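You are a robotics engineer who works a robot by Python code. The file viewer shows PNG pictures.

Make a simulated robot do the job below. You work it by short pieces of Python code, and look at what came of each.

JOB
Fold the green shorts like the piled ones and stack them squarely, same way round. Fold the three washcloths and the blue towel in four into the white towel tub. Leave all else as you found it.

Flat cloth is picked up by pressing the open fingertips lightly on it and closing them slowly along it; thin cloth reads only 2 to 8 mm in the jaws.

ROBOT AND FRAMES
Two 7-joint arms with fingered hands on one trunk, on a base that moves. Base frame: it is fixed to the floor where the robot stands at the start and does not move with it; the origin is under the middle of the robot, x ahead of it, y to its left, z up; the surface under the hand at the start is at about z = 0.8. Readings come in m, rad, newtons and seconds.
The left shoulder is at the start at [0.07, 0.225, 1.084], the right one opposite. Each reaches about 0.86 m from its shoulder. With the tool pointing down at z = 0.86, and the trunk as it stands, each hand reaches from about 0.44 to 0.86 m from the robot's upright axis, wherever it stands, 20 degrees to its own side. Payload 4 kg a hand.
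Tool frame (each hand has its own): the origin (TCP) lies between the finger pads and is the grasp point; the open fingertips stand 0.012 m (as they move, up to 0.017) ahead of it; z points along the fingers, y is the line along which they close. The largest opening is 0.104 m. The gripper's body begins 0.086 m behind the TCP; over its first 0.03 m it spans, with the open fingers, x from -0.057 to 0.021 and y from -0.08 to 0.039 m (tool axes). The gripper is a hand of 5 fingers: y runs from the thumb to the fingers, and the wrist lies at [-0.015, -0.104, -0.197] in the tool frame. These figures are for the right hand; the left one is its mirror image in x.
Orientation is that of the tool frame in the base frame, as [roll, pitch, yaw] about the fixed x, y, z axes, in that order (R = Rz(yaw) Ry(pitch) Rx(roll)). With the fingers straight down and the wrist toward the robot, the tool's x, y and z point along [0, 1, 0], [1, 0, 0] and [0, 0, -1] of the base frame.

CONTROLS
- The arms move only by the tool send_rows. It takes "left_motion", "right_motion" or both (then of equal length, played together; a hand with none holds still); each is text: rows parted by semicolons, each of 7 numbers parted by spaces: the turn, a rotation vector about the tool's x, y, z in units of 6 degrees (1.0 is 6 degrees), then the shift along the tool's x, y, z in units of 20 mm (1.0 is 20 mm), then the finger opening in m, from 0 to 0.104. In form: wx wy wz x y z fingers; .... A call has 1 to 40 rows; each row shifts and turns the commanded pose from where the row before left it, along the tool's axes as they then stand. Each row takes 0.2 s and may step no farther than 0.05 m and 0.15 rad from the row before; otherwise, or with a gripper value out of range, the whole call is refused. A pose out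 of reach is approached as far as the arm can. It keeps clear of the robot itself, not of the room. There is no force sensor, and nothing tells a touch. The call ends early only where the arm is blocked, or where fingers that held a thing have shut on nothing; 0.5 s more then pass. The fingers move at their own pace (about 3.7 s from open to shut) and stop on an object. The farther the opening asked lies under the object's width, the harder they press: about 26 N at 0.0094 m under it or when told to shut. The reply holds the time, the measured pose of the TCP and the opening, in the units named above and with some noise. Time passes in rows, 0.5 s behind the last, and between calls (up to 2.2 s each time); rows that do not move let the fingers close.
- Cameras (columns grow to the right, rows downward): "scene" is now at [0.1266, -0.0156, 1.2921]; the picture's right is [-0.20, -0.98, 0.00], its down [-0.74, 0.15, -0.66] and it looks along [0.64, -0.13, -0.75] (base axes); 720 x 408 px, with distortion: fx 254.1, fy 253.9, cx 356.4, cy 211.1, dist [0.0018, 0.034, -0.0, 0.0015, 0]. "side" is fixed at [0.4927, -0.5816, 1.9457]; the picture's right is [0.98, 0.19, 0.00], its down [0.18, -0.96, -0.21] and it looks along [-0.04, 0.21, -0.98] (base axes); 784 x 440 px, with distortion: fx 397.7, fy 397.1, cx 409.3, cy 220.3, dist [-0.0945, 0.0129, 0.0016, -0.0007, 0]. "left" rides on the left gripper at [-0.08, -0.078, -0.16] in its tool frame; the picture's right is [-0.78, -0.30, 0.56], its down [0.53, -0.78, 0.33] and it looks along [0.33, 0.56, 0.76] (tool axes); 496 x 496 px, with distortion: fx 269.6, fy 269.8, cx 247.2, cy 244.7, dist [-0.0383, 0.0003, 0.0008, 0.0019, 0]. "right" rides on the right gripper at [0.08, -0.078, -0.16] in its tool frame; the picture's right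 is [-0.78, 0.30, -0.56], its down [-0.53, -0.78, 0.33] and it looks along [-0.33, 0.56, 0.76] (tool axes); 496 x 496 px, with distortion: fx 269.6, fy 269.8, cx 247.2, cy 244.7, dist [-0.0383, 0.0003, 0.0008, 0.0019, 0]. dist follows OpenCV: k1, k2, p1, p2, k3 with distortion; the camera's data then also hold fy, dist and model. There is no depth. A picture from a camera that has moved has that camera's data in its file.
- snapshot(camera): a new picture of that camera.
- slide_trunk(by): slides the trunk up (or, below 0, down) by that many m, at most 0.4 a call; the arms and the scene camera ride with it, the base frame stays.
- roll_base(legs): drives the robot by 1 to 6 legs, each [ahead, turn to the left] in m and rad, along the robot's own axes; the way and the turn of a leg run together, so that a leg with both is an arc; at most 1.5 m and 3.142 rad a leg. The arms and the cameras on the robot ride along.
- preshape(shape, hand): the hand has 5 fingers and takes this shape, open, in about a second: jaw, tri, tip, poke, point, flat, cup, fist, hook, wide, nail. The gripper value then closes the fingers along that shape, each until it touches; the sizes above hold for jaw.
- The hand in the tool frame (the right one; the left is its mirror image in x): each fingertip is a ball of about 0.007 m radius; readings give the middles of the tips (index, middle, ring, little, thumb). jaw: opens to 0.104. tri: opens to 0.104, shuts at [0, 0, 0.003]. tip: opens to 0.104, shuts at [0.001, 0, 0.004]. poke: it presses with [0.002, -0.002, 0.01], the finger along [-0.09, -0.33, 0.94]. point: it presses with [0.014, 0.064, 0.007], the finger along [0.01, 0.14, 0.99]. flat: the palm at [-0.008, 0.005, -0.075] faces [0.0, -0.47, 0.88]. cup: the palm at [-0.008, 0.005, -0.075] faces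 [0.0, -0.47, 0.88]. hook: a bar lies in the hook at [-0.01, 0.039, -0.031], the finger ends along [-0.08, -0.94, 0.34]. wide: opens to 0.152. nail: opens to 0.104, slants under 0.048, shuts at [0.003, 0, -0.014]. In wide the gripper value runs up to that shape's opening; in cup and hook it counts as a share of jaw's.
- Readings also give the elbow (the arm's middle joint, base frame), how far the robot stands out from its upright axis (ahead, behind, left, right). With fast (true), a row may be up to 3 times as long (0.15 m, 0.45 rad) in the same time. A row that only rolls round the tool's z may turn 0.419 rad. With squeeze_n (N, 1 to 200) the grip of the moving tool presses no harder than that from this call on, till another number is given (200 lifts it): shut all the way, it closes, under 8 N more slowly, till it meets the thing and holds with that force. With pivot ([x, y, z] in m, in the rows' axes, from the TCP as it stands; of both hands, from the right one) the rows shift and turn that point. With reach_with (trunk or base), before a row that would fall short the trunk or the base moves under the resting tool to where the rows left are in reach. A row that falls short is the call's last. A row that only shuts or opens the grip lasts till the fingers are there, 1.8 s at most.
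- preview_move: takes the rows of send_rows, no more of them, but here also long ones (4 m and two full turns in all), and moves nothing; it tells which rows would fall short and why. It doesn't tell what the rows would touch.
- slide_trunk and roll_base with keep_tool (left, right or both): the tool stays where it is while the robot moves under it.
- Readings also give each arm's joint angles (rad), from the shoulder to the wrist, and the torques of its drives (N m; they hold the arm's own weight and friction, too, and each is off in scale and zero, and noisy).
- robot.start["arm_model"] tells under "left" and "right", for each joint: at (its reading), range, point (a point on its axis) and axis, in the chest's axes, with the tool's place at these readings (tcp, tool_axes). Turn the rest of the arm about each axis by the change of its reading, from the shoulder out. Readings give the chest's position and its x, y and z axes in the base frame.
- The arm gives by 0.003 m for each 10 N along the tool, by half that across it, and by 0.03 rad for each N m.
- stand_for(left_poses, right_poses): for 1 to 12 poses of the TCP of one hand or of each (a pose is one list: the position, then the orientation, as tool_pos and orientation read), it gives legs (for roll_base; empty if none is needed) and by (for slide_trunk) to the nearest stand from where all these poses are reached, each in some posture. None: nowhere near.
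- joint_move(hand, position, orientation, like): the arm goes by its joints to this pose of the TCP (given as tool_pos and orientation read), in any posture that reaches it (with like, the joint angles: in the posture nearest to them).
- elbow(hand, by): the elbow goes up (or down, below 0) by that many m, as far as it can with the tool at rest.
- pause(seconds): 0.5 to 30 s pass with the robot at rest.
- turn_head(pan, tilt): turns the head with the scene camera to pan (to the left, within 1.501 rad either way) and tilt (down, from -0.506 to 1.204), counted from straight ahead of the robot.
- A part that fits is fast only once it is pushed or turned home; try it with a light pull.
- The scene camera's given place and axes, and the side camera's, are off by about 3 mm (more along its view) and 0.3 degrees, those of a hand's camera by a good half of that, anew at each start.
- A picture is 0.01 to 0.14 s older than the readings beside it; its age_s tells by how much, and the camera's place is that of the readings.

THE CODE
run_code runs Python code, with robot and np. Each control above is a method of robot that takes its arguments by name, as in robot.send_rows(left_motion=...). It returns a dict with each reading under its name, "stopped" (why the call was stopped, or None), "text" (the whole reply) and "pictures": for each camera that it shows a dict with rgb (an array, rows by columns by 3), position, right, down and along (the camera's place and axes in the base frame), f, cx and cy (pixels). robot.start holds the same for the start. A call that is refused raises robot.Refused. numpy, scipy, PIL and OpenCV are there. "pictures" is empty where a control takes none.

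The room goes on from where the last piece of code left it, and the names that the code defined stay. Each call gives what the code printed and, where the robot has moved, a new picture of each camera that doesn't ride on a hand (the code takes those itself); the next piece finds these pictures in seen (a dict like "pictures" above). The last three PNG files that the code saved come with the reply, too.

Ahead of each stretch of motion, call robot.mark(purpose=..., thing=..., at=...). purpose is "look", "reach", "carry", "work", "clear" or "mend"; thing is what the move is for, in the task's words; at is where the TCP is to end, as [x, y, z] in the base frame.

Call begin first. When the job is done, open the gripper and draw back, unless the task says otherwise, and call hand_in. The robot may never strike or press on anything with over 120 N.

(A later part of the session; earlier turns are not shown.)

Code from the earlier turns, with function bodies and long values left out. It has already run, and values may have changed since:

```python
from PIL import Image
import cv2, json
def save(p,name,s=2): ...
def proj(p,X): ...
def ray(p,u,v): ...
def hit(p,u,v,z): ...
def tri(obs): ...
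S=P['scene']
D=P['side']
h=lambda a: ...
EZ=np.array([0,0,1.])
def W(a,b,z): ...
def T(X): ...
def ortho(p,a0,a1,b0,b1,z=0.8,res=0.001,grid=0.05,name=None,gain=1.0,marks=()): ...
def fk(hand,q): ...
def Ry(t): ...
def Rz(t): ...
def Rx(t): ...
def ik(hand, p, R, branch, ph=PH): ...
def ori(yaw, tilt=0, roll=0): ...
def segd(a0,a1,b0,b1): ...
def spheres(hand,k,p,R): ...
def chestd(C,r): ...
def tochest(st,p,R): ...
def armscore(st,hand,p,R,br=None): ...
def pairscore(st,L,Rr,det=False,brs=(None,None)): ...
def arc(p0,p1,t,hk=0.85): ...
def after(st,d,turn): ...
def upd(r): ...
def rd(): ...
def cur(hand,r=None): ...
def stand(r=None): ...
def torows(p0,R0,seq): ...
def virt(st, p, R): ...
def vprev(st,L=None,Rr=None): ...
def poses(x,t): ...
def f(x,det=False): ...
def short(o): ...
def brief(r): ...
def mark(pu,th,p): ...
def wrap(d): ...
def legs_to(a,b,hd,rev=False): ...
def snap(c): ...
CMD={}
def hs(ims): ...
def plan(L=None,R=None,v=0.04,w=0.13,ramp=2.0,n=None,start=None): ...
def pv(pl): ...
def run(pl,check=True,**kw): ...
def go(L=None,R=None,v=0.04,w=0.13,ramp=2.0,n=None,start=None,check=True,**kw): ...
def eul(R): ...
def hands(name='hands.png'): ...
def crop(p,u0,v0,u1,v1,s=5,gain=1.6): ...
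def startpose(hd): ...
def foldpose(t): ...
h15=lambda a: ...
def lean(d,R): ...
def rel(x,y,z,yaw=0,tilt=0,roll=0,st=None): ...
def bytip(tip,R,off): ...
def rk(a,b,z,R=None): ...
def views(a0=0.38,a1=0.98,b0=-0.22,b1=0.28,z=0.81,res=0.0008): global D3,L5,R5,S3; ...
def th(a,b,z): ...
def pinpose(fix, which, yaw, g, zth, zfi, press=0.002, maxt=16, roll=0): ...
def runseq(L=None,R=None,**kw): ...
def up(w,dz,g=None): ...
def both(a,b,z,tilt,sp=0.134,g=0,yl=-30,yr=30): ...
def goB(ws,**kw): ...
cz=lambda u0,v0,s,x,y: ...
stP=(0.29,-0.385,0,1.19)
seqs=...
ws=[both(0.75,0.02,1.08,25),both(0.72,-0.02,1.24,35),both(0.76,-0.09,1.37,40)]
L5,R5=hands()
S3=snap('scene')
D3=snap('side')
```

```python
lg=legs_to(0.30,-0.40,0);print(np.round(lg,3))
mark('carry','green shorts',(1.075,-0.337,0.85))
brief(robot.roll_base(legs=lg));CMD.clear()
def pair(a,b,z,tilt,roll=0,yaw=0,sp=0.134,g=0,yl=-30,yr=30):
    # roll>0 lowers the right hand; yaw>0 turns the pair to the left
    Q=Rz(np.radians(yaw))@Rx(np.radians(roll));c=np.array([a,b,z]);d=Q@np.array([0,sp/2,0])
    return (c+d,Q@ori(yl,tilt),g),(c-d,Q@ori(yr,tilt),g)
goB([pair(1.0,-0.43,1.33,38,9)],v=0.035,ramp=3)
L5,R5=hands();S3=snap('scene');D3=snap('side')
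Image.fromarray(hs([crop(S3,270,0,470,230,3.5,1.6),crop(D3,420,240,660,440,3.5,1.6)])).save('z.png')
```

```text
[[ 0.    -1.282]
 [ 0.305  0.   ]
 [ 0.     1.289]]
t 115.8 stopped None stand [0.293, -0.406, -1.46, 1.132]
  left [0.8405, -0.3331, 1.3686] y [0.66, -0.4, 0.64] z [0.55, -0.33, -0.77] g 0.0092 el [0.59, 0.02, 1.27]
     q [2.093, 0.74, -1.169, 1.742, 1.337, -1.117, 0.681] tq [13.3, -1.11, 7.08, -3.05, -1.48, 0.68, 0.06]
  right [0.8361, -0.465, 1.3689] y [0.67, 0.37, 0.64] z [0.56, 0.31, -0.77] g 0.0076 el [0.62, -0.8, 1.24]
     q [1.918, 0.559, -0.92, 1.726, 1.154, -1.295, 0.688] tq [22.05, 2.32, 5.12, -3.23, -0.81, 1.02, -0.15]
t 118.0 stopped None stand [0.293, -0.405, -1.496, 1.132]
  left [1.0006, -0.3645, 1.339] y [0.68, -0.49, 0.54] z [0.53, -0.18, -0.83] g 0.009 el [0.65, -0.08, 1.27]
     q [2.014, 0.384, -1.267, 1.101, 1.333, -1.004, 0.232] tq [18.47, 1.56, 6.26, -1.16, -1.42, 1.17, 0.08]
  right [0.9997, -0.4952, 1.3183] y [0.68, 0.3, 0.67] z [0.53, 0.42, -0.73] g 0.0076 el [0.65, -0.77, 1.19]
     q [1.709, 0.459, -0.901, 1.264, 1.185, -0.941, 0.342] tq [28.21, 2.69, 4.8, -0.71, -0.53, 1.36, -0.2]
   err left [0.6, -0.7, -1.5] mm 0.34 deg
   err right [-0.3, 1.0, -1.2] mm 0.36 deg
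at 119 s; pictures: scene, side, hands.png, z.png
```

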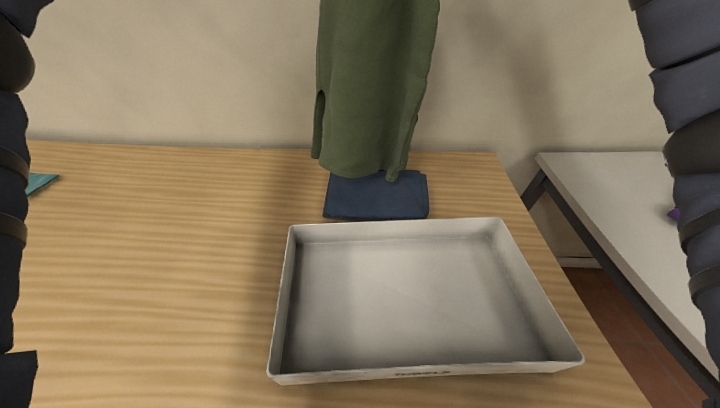

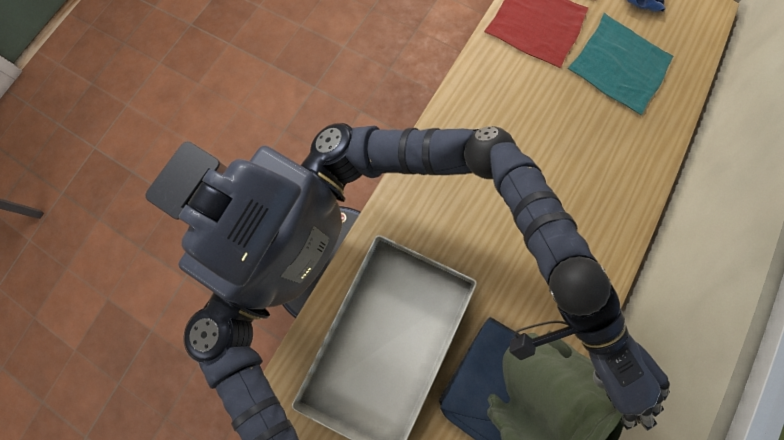

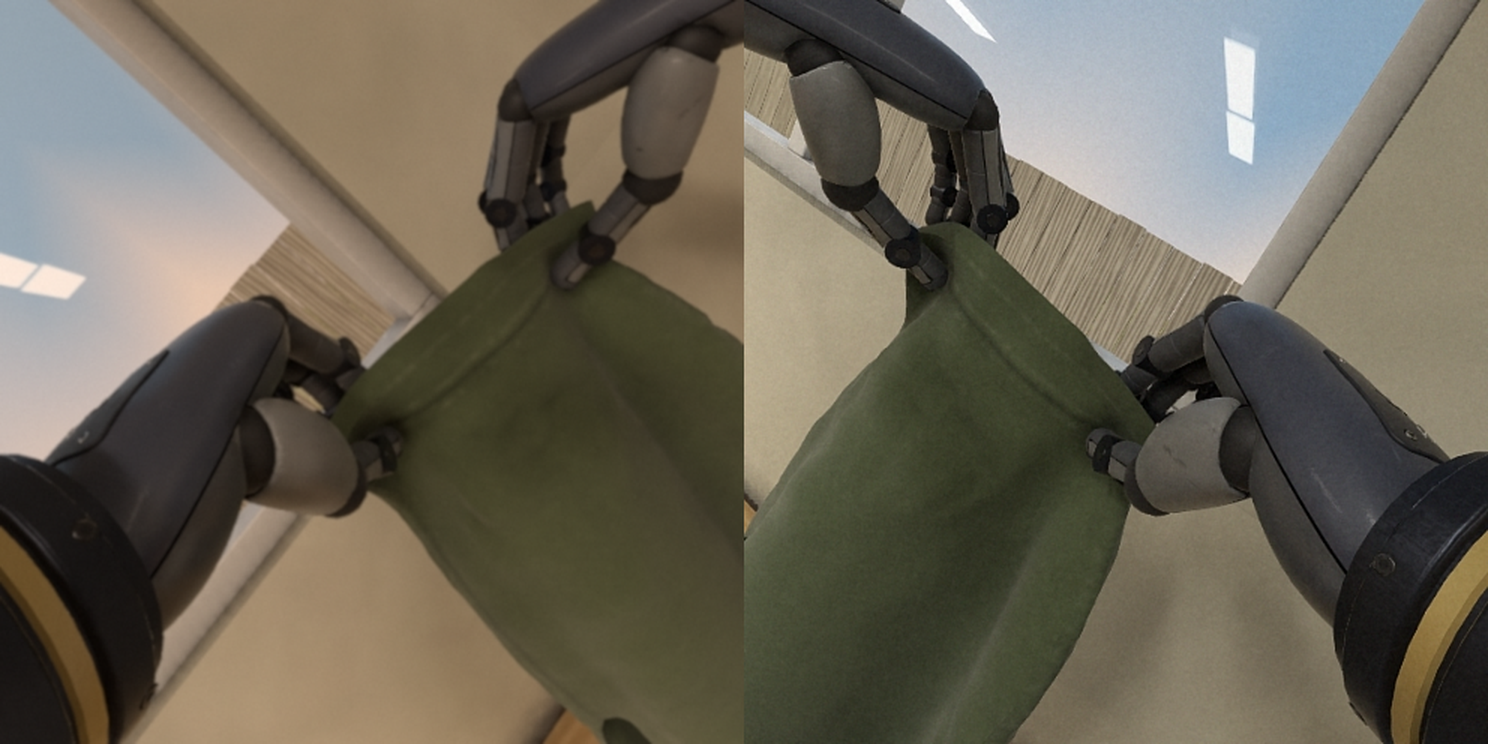

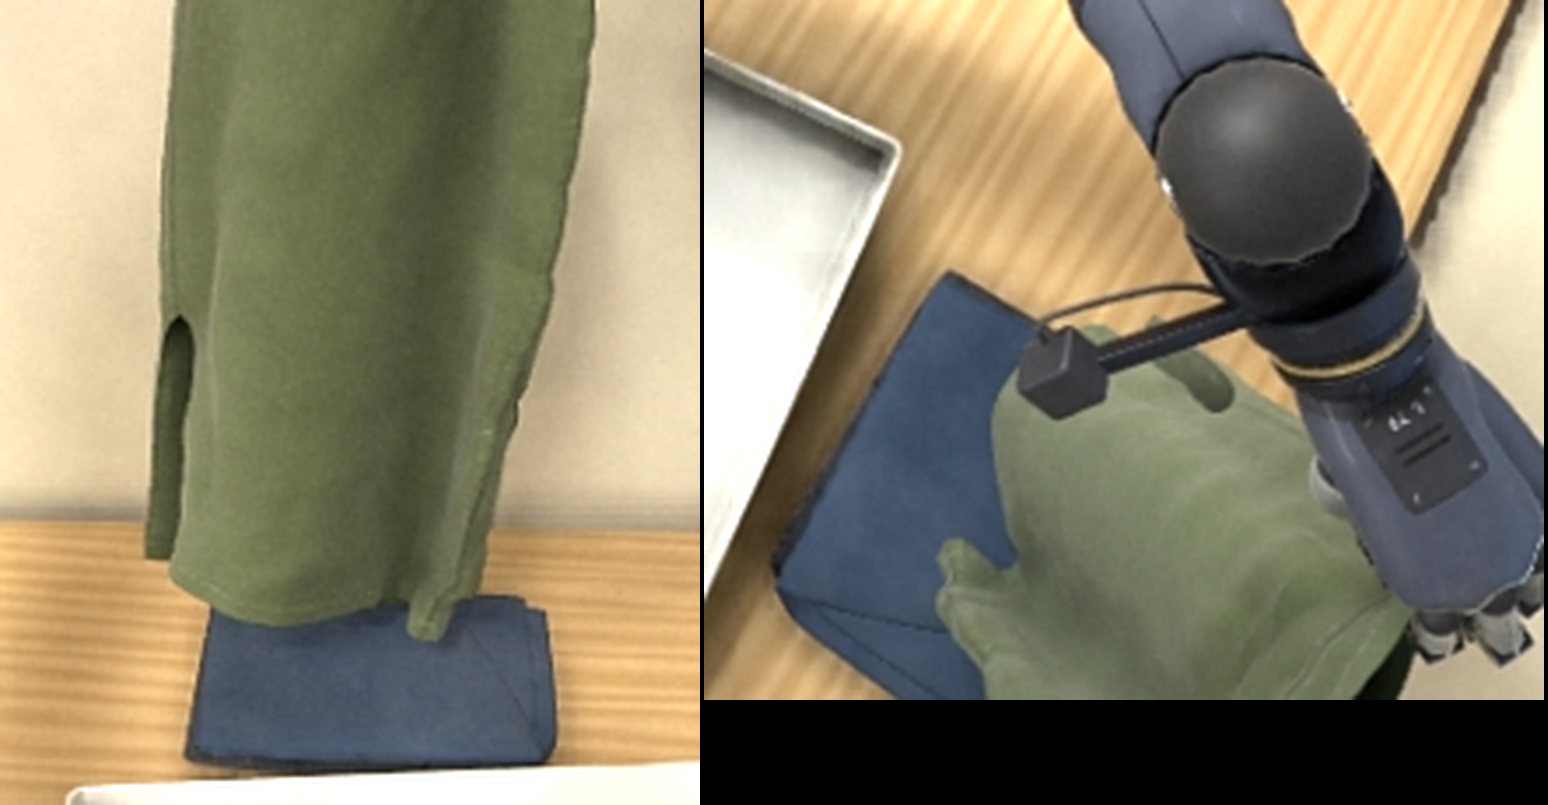

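```python
for nm,a,b in(('far inner',(147,556),(1152,318)),('near inner',(170,578),(1102,327)),('curl tip',(415,636),(955,543)),('curl out',(440,640),(938,600)),('crotch',(180,318),(1222,408))):
    X,e=tri([(S3,*cz(270,0,3.5,*a)),(D3,*cz(420,240,3.5,b[0]-704,b[1]))]);print(nm,T(X).round(3),e)
for uv in[(186,757),(553,752),(548,612),(212,612)]: print(T(hit(S3,*cz(270,0,3.5,*uv),0.82)).round(3))
for uv in[(289,226),(501,217.5),(584,360),(269,374)]: print('tub rim',T(hit(S3,*uv,0.875)).round(3))
```

```text
far inner [ 0.995 -0.269  0.906] [array([ 1. , -0.1]), array([ 0.3, -1. ])]
near inner [ 0.964 -0.292  0.909] [array([ 1.3, -0.1]), array([ 0.4, -1.3])]
curl tip [ 0.953 -0.483  0.863] [array([0.8, 0. ]), array([ 0.4, -0.7])]
curl out [ 0.967 -0.516  0.847] [array([4.5, 0. ]), array([ 2.5, -4.3])]
crotch [ 0.995 -0.316  1.092] [array([ 1.7, -0.1]), array([ 0.5, -1.8])]
[ 0.859 -0.304  0.82 ]
[ 0.871 -0.585  0.82 ]
[ 1.036 -0.607  0.82 ]
[ 1.029 -0.308  0.82 ]
tub rim [ 0.78  -0.239  0.875]
tub rim [ 0.819 -0.738  0.875]
tub rim [ 0.528 -0.758  0.875]
tub rim [ 0.491 -0.267  0.875]
at 119 s; pictures: none, as the robot has not moved
```

```python
ws=[pair(1.075,-0.53,1.305,36,9),pair(1.085,-0.535,1.28,35,9),pair(1.088,-0.49,1.268,35,7),pair(1.08,-0.44,1.255,34,3.5),pair(1.05,-0.418,1.225,33,1.5)]
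mark('work','green shorts',ws[-1][0][0])
goB(ws,v=0.022)
def pileviews():
    global L5,R5,S3,D3
    L5,R5=hands();S3=snap('scene');D3=snap('side')
    Image.fromarray(hs([crop(S3,290,70,470,230,4.5,1.6),crop(D3,420,280,620,440,4.5,1.6)])).save('z.png')
pileviews()
```

```text
NOT RUN 16 ['left hand would fall short: row 7 (row 7: the arm is stretched; short by 0.007 m and 0.0 rad; another posture of the arm reaches the last pose; with reach_with the robot looks for a place from which the rows are in reach)']
Traceback (most recent call last):
  File "code54", line 4, in <module>
    goB(ws,v=0.022)
    ~~~^^^^^^^^^^^^
  File "code47", line 4, in goB
    def goB(ws,**kw): return go(L=[w[0] for w in ws],R=[w[1] for w in ws],**kw)
                             ~~^^^^^^^^^^^^^^^^^^^^^^^^^^^^^^^^^^^^^^^^^^^^^^^^
  File "code17", line 44, in go
    def go(L=None,R=None,v=0.04,w=0.13,ramp=2.0,n=None,start=None,check=True,**kw): return run(plan(L,R,v,w,ramp,n,start),check,**kw)
                                                                                           ~~~^^^^^^^^^^^^^^^^^^^^^^^^^^^^^^^^^^^^^^^
  File "code17", line 34, in run
    if not o[0].startswith('every'): print('NOT RUN',n,o);raise RuntimeError('preview')
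                                                          ^^^^^^^^^^^^^^^^^^^^^^^^^^^^^
RuntimeError: preview
at 119 s; pictures: scene, side
```

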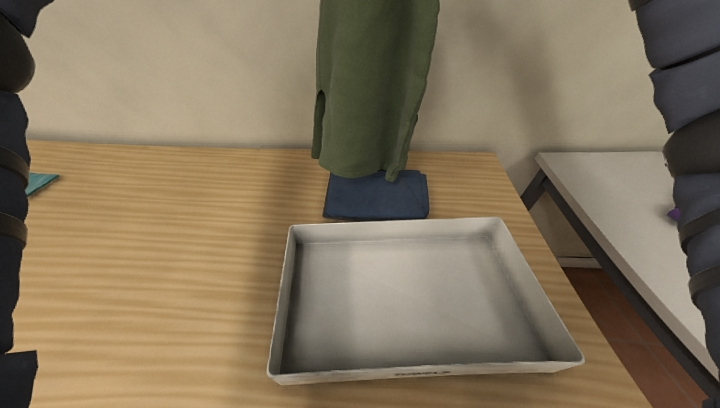

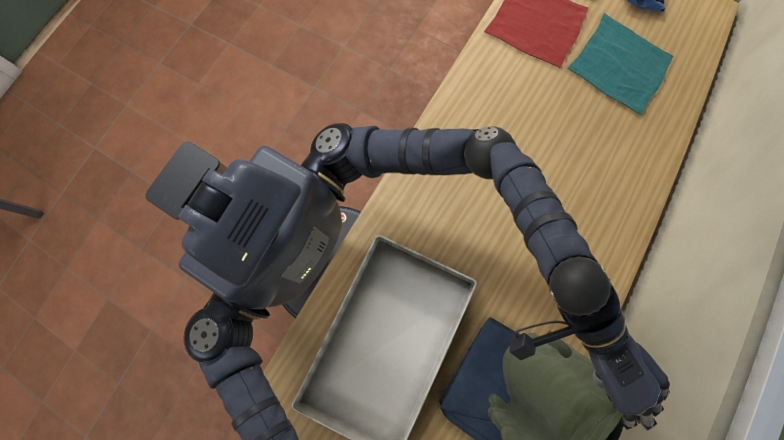

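```python
mark('carry','green shorts',ws[-1][0][0])
brief(robot.roll_base(legs=[[0.018,0]]));CMD.clear()
ws=[pair(1.075,-0.53,1.305,39,9),pair(1.085,-0.535,1.28,39,9),pair(1.088,-0.49,1.268,38,7),pair(1.08,-0.44,1.255,36,3.5),pair(1.05,-0.418,1.225,34,1.5)]
mark('work','green shorts',ws[-1][0][0])
goB(ws,v=0.022)
def pileviews():
    global L5,R5,S3,D3
    L5,R5=hands();S3=snap('scene');D3=snap('side')
    Image.fromarray(hs([crop(S3,290,80,470,240,4.5,1.6),crop(D3,420,280,620,440,4.5,1.6)])).save('z.png')
pileviews()
```

```text
t 120.4 stopped None stand [0.311, -0.406, -1.496, 1.132]
  left [1.0185, -0.3651, 1.3389] y [0.68, -0.49, 0.54] z [0.53, -0.18, -0.83] g 0.009 el [0.67, -0.08, 1.27]
     q [2.014, 0.386, -1.267, 1.103, 1.332, -1.002, 0.232] tq [18.74, 1.5, 7.06, -1.45, -1.29, 1.16, 0.03]
  right [1.0175, -0.4957, 1.3183] y [0.68, 0.3, 0.67] z [0.53, 0.42, -0.73] g 0.0076 el [0.67, -0.77, 1.19]
     q [1.709, 0.459, -0.901, 1.264, 1.183, -0.941, 0.342] tq [28.58, 2.59, 4.75, -0.11, -0.56, 1.3, -0.17]
t 124.2 stopped None stand [0.311, -0.406, -1.496, 1.133]
  left [1.0506, -0.3529, 1.226] y [0.72, -0.43, 0.55] z [0.49, -0.25, -0.84] g 0.009 el [0.68, -0.05, 1.2]
     q [1.787, 0.49, -1.276, 1.248, 1.232, -0.838, 0.361] tq [18.87, 0.94, 8.49, -0.61, -0.98, 0.86, -0.01]
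  right [1.0505, -0.4853, 1.2228] y [0.72, 0.4, 0.57] z [0.49, 0.31, -0.82] g 0.0076 el [0.68, -0.76, 1.16]
     q [1.607, 0.412, -0.965, 1.218, 1.131, -0.923, 0.232] tq [30.86, 2.79, 4.97, 0.34, -0.4, 1.21, -0.13]
   err left [0.6, -1.9, -0.8] mm 0.29 deg
   err right [0.5, -0.3, -0.4] mm 0.39 deg
at 125 s; pictures: scene, side, hands.png, z.png
```

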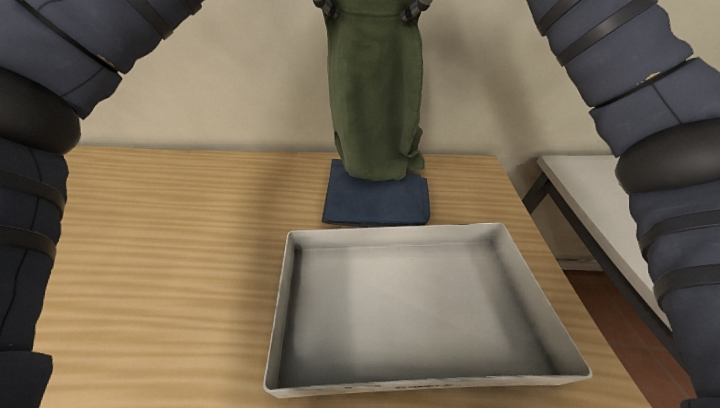

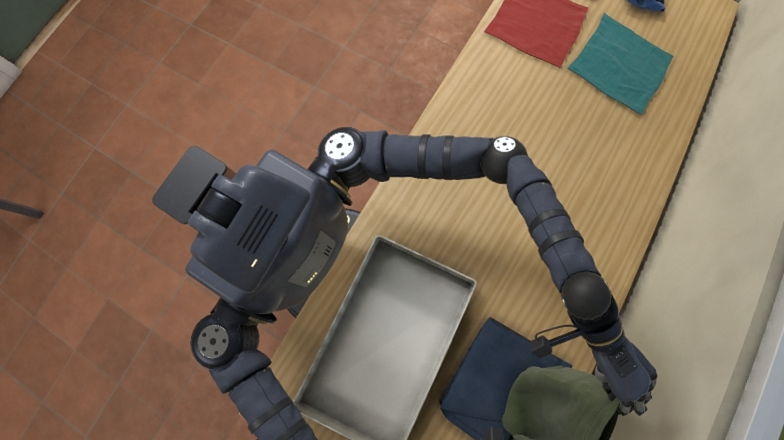

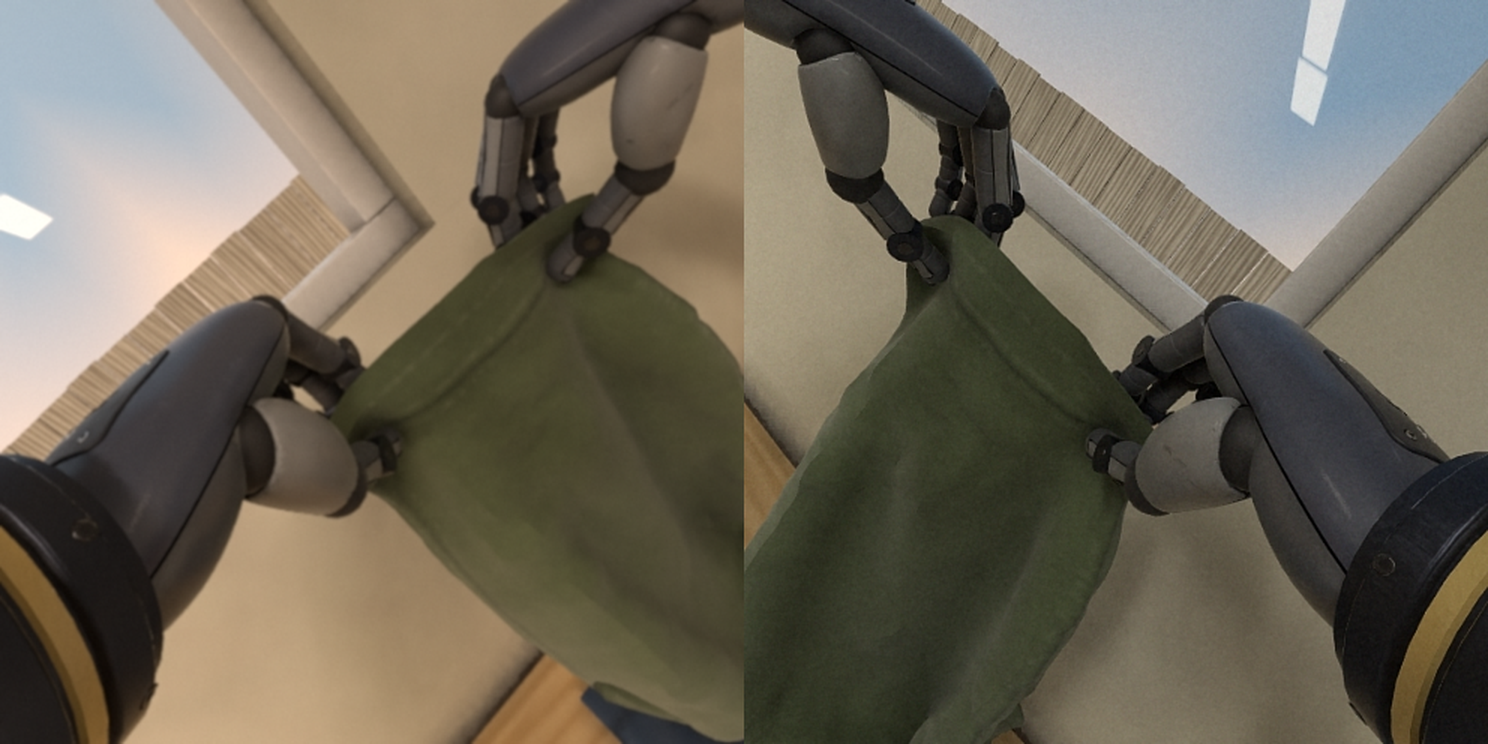

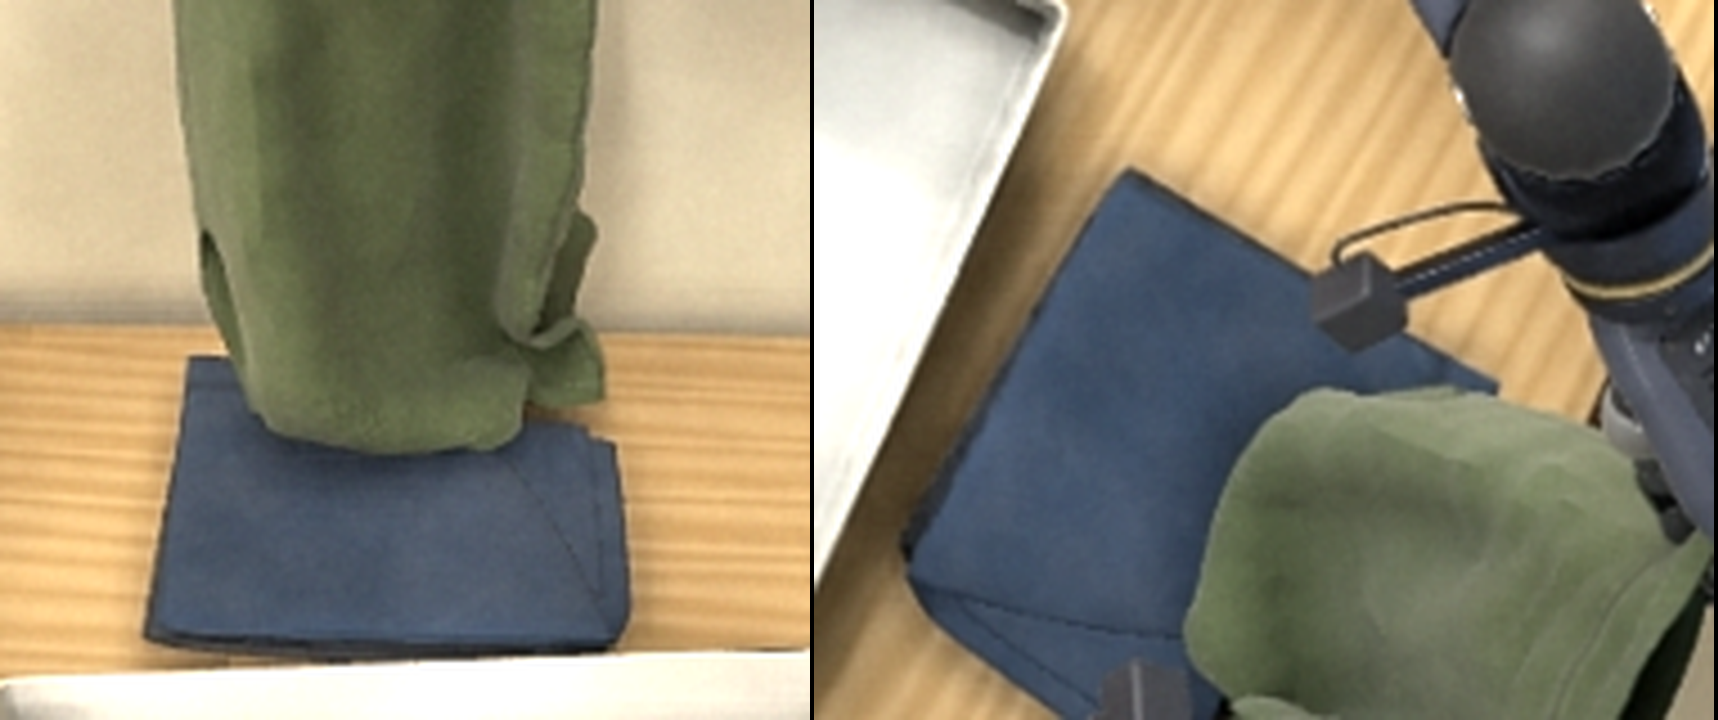

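```python
print(T(hit(D3,*cz(420,280,4.5,1450-814,388),0.822)).round(3),T(hit(S3,*cz(290,80,4.5,603,400),0.803)).round(3))
ws=[pair(1.01,-0.39,1.21,32,0),pair(0.95,-0.38,1.155,29,0),pair(0.895,-0.39,1.095,26,0)]
mark('work','green shorts',ws[-1][0][0])
goB(ws,v=0.022)
pileviews()
```

```text
[ 1.099 -0.329  0.822] [ 1.104 -0.611  0.803]
t 127.9 stopped None stand [0.311, -0.406, -1.496, 1.132]
  left [0.8949, -0.3233, 1.0952] y [0.78, -0.45, 0.44] z [0.38, -0.22, -0.9] g 0.009 el [0.62, 0.05, 1.15]
     q [1.641, 0.878, -1.344, 2.025, 0.99, -0.958, 0.836] tq [13.91, 0.95, 8.25, -0.86, -1.15, 0.33, -0.05]
  right [0.8944, -0.4562, 1.0956] y [0.78, 0.45, 0.44] z [0.38, 0.22, -0.9] g 0.0076 el [0.64, -0.82, 1.1]
     q [1.417, 0.646, -1.073, 1.962, 0.885, -1.14, 0.75] tq [24.72, 3.0, 6.19, -1.17, -0.67, 0.4, -0.14]
   err left [-0.1, -0.3, 0.2] mm 0.22 deg
   err right [-0.6, 0.8, 0.6] mm 0.29 deg
at 129 s; pictures: scene, side, hands.png, z.png
```

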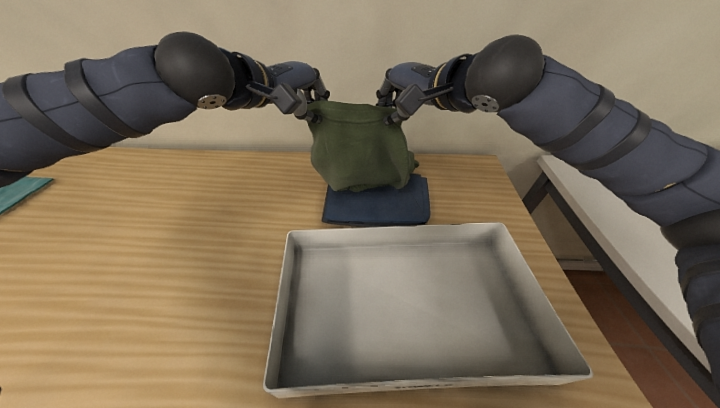

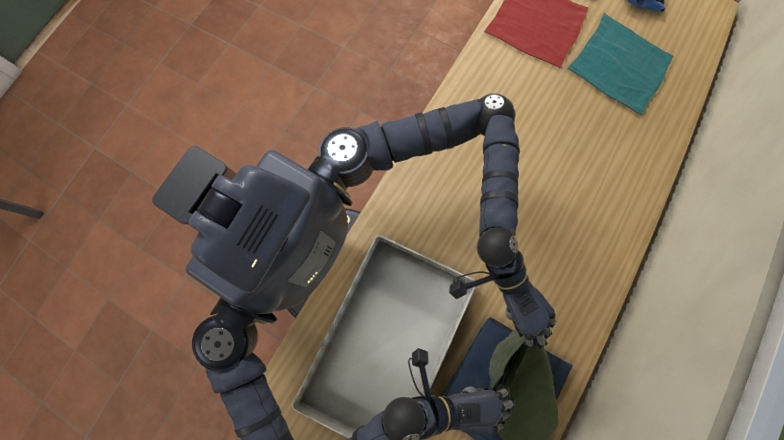

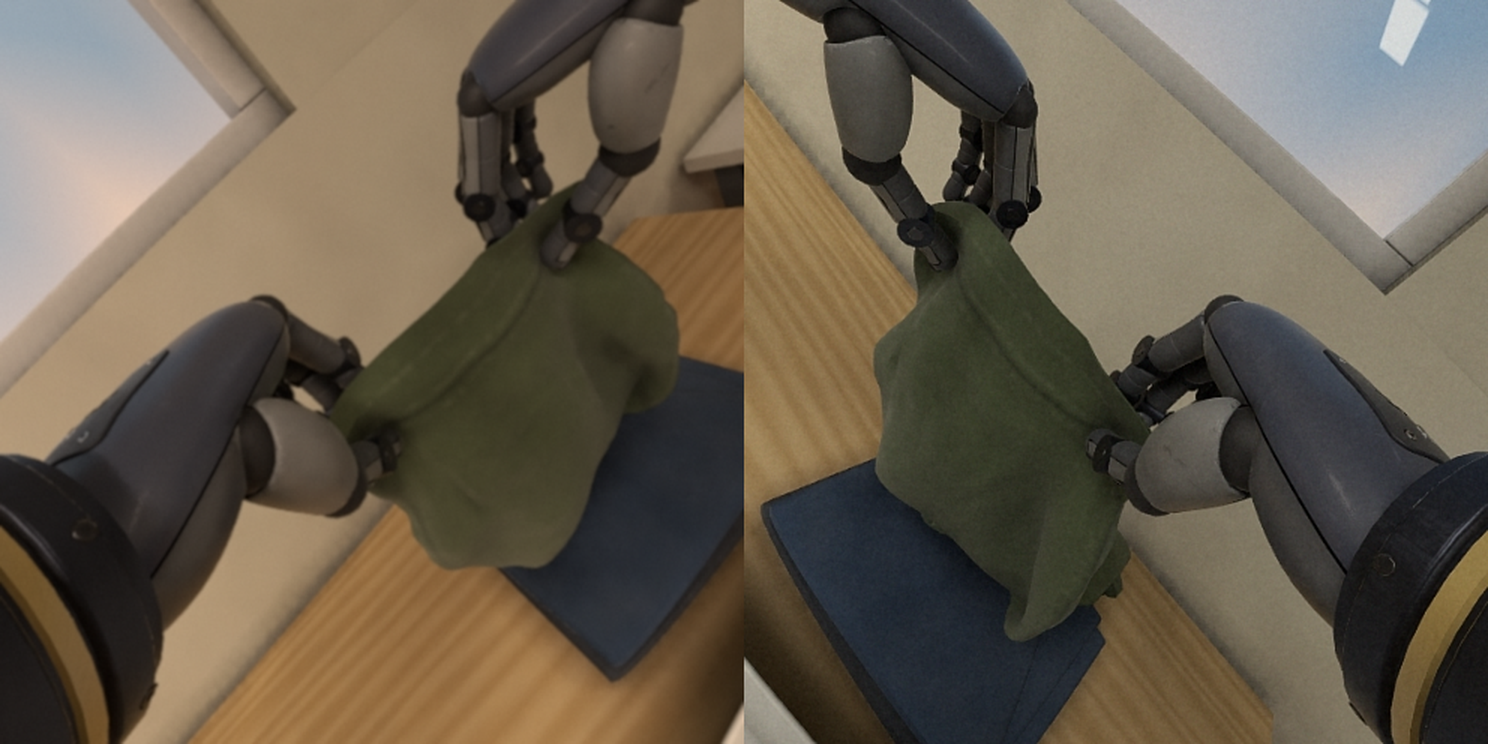

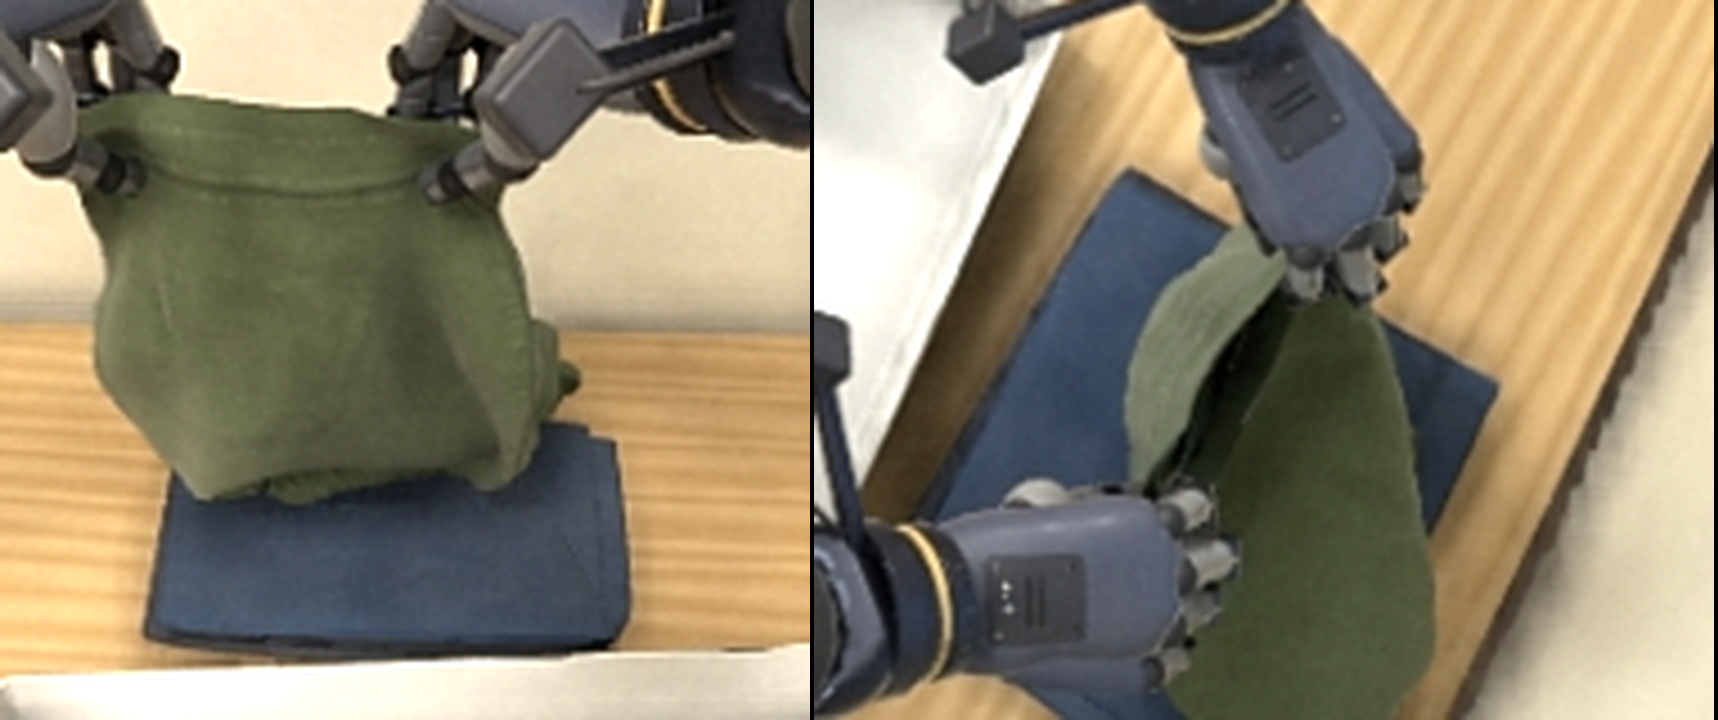

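```python
def rectview(p,tgt,fov=50,n=700,gain=1.8):
    c=p['position'];f=W(*tgt)-c;f/=np.linalg.norm(f);r=np.cross(f,EZ);r/=np.linalg.norm(r);d=np.cross(f,r)
    k=np.tan(np.radians(fov/2));u=np.linspace(-k,k,n);U,V=np.meshgrid(u,u)
    uv=np.nan_to_num(proj(p,c+f+U[...,None]*r+V[...,None]*d),nan=-1000).astype(np.float32)
    return np.clip(cv2.remap(p['rgb'],uv[...,0],uv[...,1],cv2.INTER_CUBIC)*float(gain),0,255).astype(np.uint8)
tg=(0.95,-0.43,0.93)
Image.fromarray(hs([rectview(L5,tg,60,750),rectview(R5,tg,60,750,2.2)])).save('z.png')
print(T(L5['position']).round(3),T(R5['position']).round(3),T(S3['position']).round(3),T(D3['position']).round(3))
ortho(D3,0.8,1.25,-0.7,-0.2,z=0.83,res=0.0006,gain=1.7,name='o1.png');
```

```text
[ 0.733 -0.321  1.205] [ 0.733 -0.457  1.205] [ 0.439 -0.405  1.34 ] [ 0.655 -0.391  1.946]
at 129 s; pictures: z.png, o1.png
```

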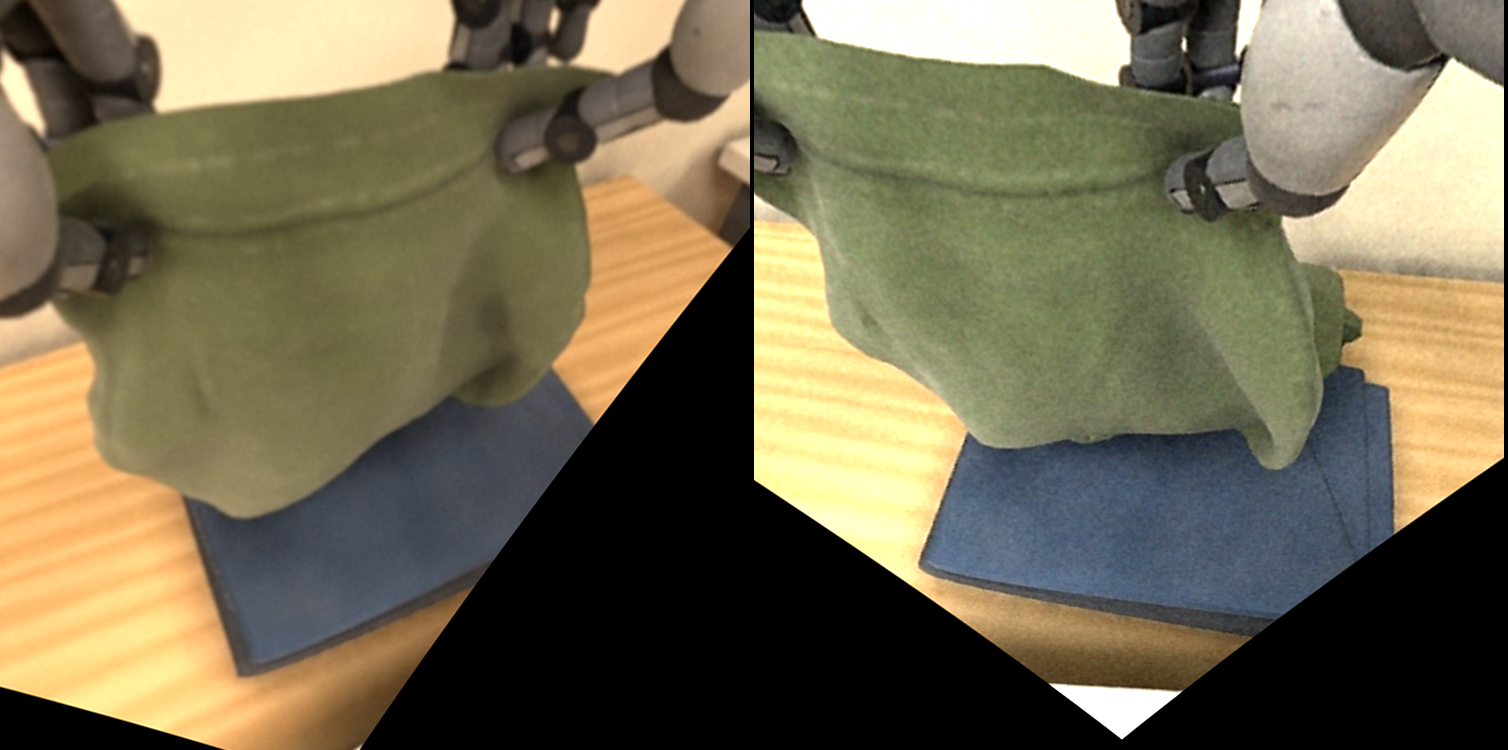

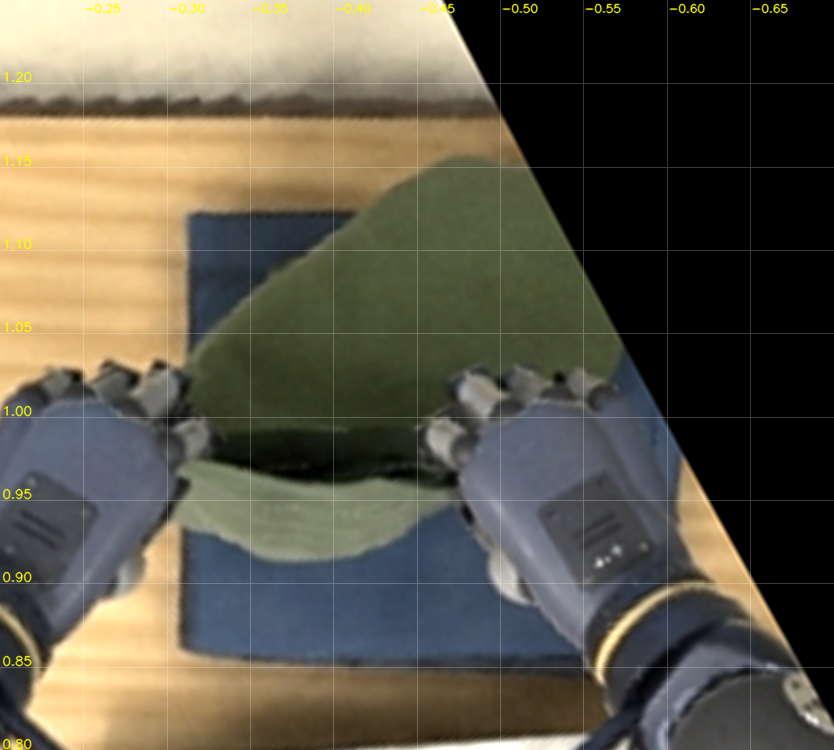

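```python
ws=[pair(0.96,-0.41,1.2,36,3),pair(1.04,-0.45,1.29,48,7),pair(1.10,-0.49,1.325,56,9)]
mark('mend','green shorts',ws[-1][0][0])
goB(ws,v=0.03,ramp=3)
pileviews()
```

```text
t 132.3 stopped None stand [0.311, -0.406, -1.496, 1.133]
  left [1.0999, -0.425, 1.3336] y [0.49, -0.41, 0.77] z [0.72, -0.32, -0.62] g 0.009 el [0.7, -0.14, 1.23]
     q [1.859, 0.22, -1.225, 0.89, 1.126, -0.564, 0.229] tq [20.81, 2.92, 6.12, 0.24, -1.14, 1.37, 0.1]
  right [1.0995, -0.555, 1.313] y [0.49, 0.15, 0.86] z [0.72, 0.5, -0.49] g 0.0076 el [0.67, -0.77, 1.14]
     q [1.564, 0.456, -0.831, 1.056, 1.314, -0.501, -0.007] tq [31.09, 3.47, 5.0, 1.57, -0.27, 1.8, -0.18]
   err left [-0.1, -1.2, -1.9] mm 0.43 deg
   err right [-0.5, 1.2, -1.5] mm 0.42 deg
at 133 s; pictures: scene, side, hands.png, z.png
```

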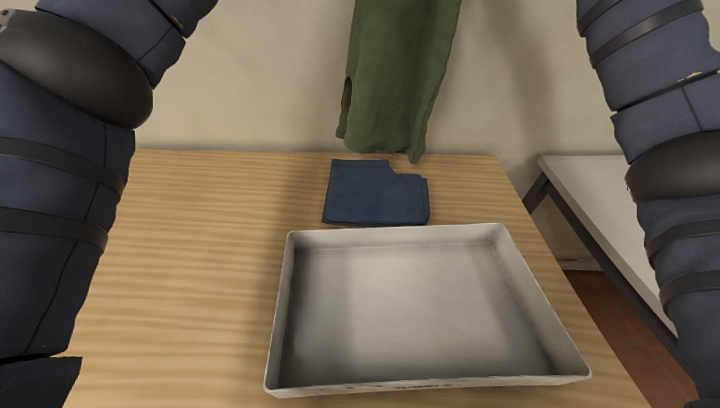

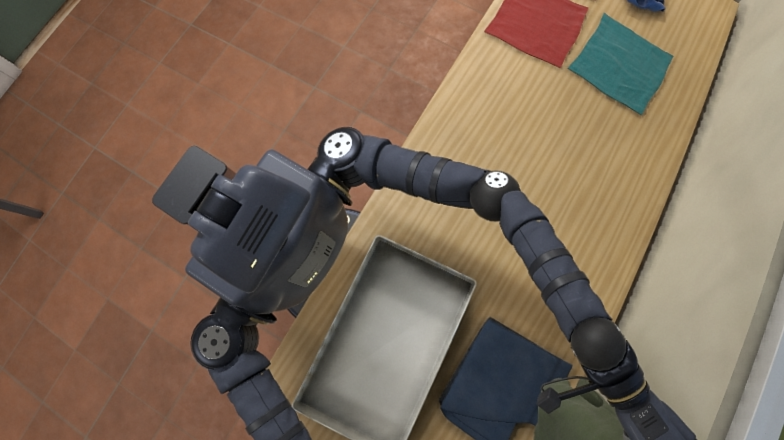

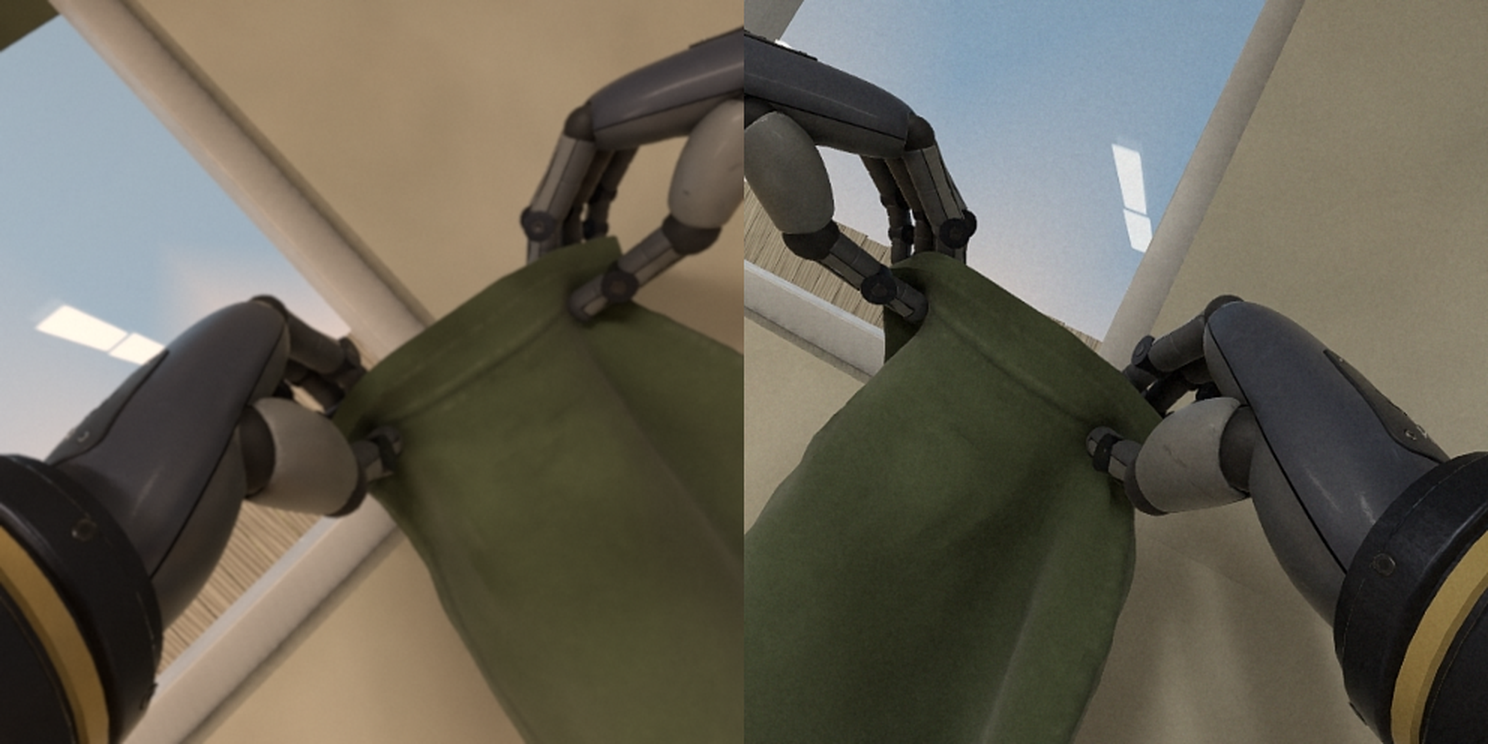

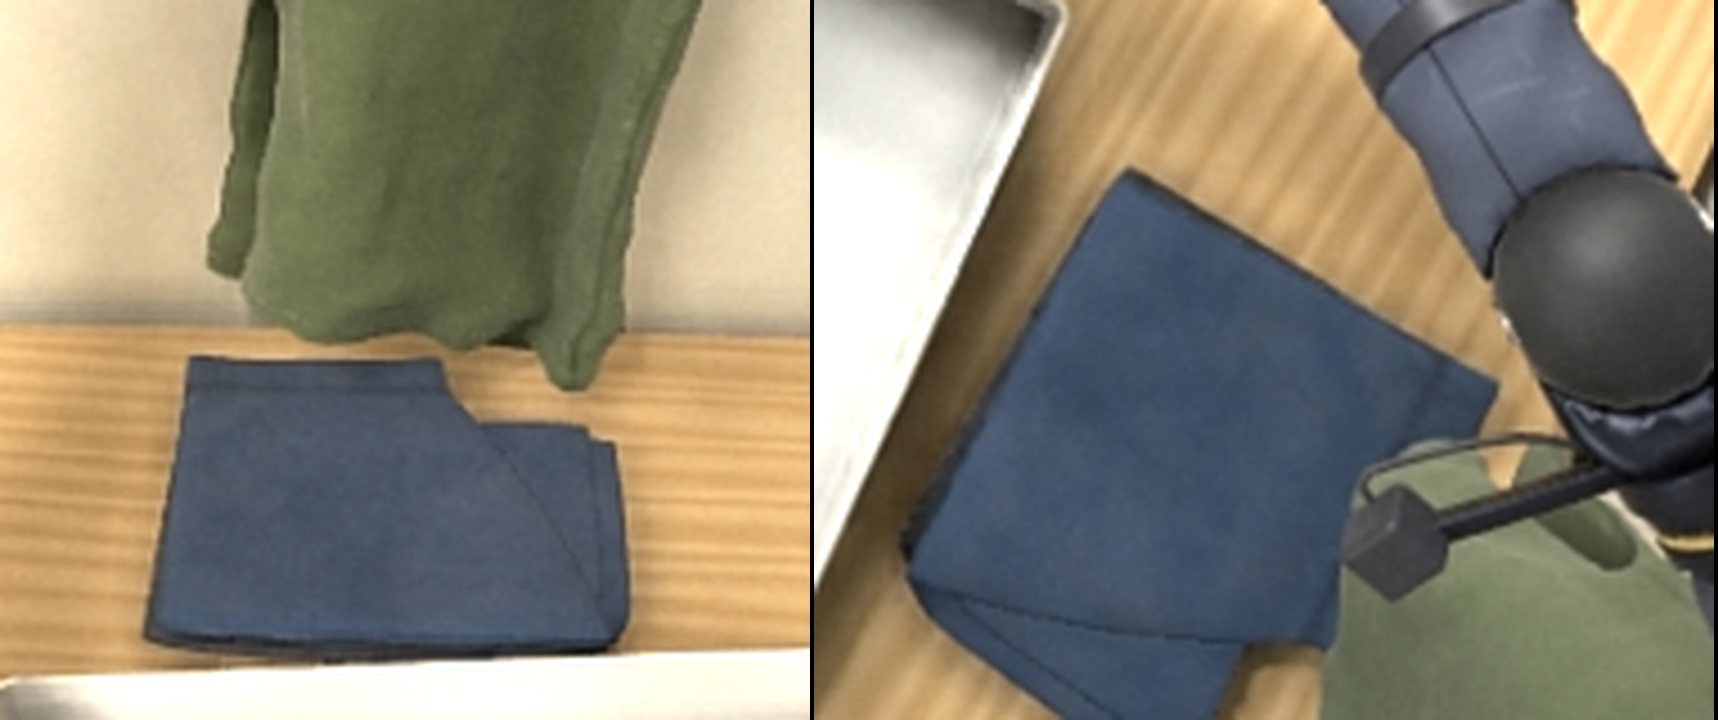

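```python
for nm,a,b in(('far inner',(210,266),(1530,447)),('near inner',(244,292),(1420,441)),('crotch',(262,-15),(1628,566))):
    X,e=tri([(S3,*cz(290,80,4.5,*a)),(D3,*cz(420,280,4.5,b[0]-814,b[1]))]);print(nm,T(X).round(3),e)
def ona(p,u,v,a):
    d=T(ray(p,u,v));c=T(p['position']);return c+d*(a-c[0])/d[0]
for uv in[(330,343),(455,350),(570,390),(625,330)]: print(uv,[ona(S3,*cz(290,80,4.5,*uv),a).round(3).tolist() for a in(1.05,1.09)])
```

```text
far inner [ 1.122 -0.333  0.901] [array([ 2.3, -0.1]), array([ 0.9, -2.7])]
near inner [ 1.055 -0.361  0.926] [array([ 2.4, -0.1]), array([ 1. , -2.6])]
crotch [ 1.104 -0.371  1.089] [array([ 1.6, -0. ]), array([ 0.7, -1.8])]
(330, 343) [[1.05, -0.409, 0.891], [1.09, -0.41, 0.861]]
(455, 350) [[1.05, -0.491, 0.887], [1.09, -0.496, 0.857]]
(570, 390) [[1.05, -0.57, 0.855], [1.09, -0.581, 0.824]]
(625, 330) [[1.05, -0.597, 0.904], [1.09, -0.609, 0.875]]
at 133 s; pictures: none, as the robot has not moved
```

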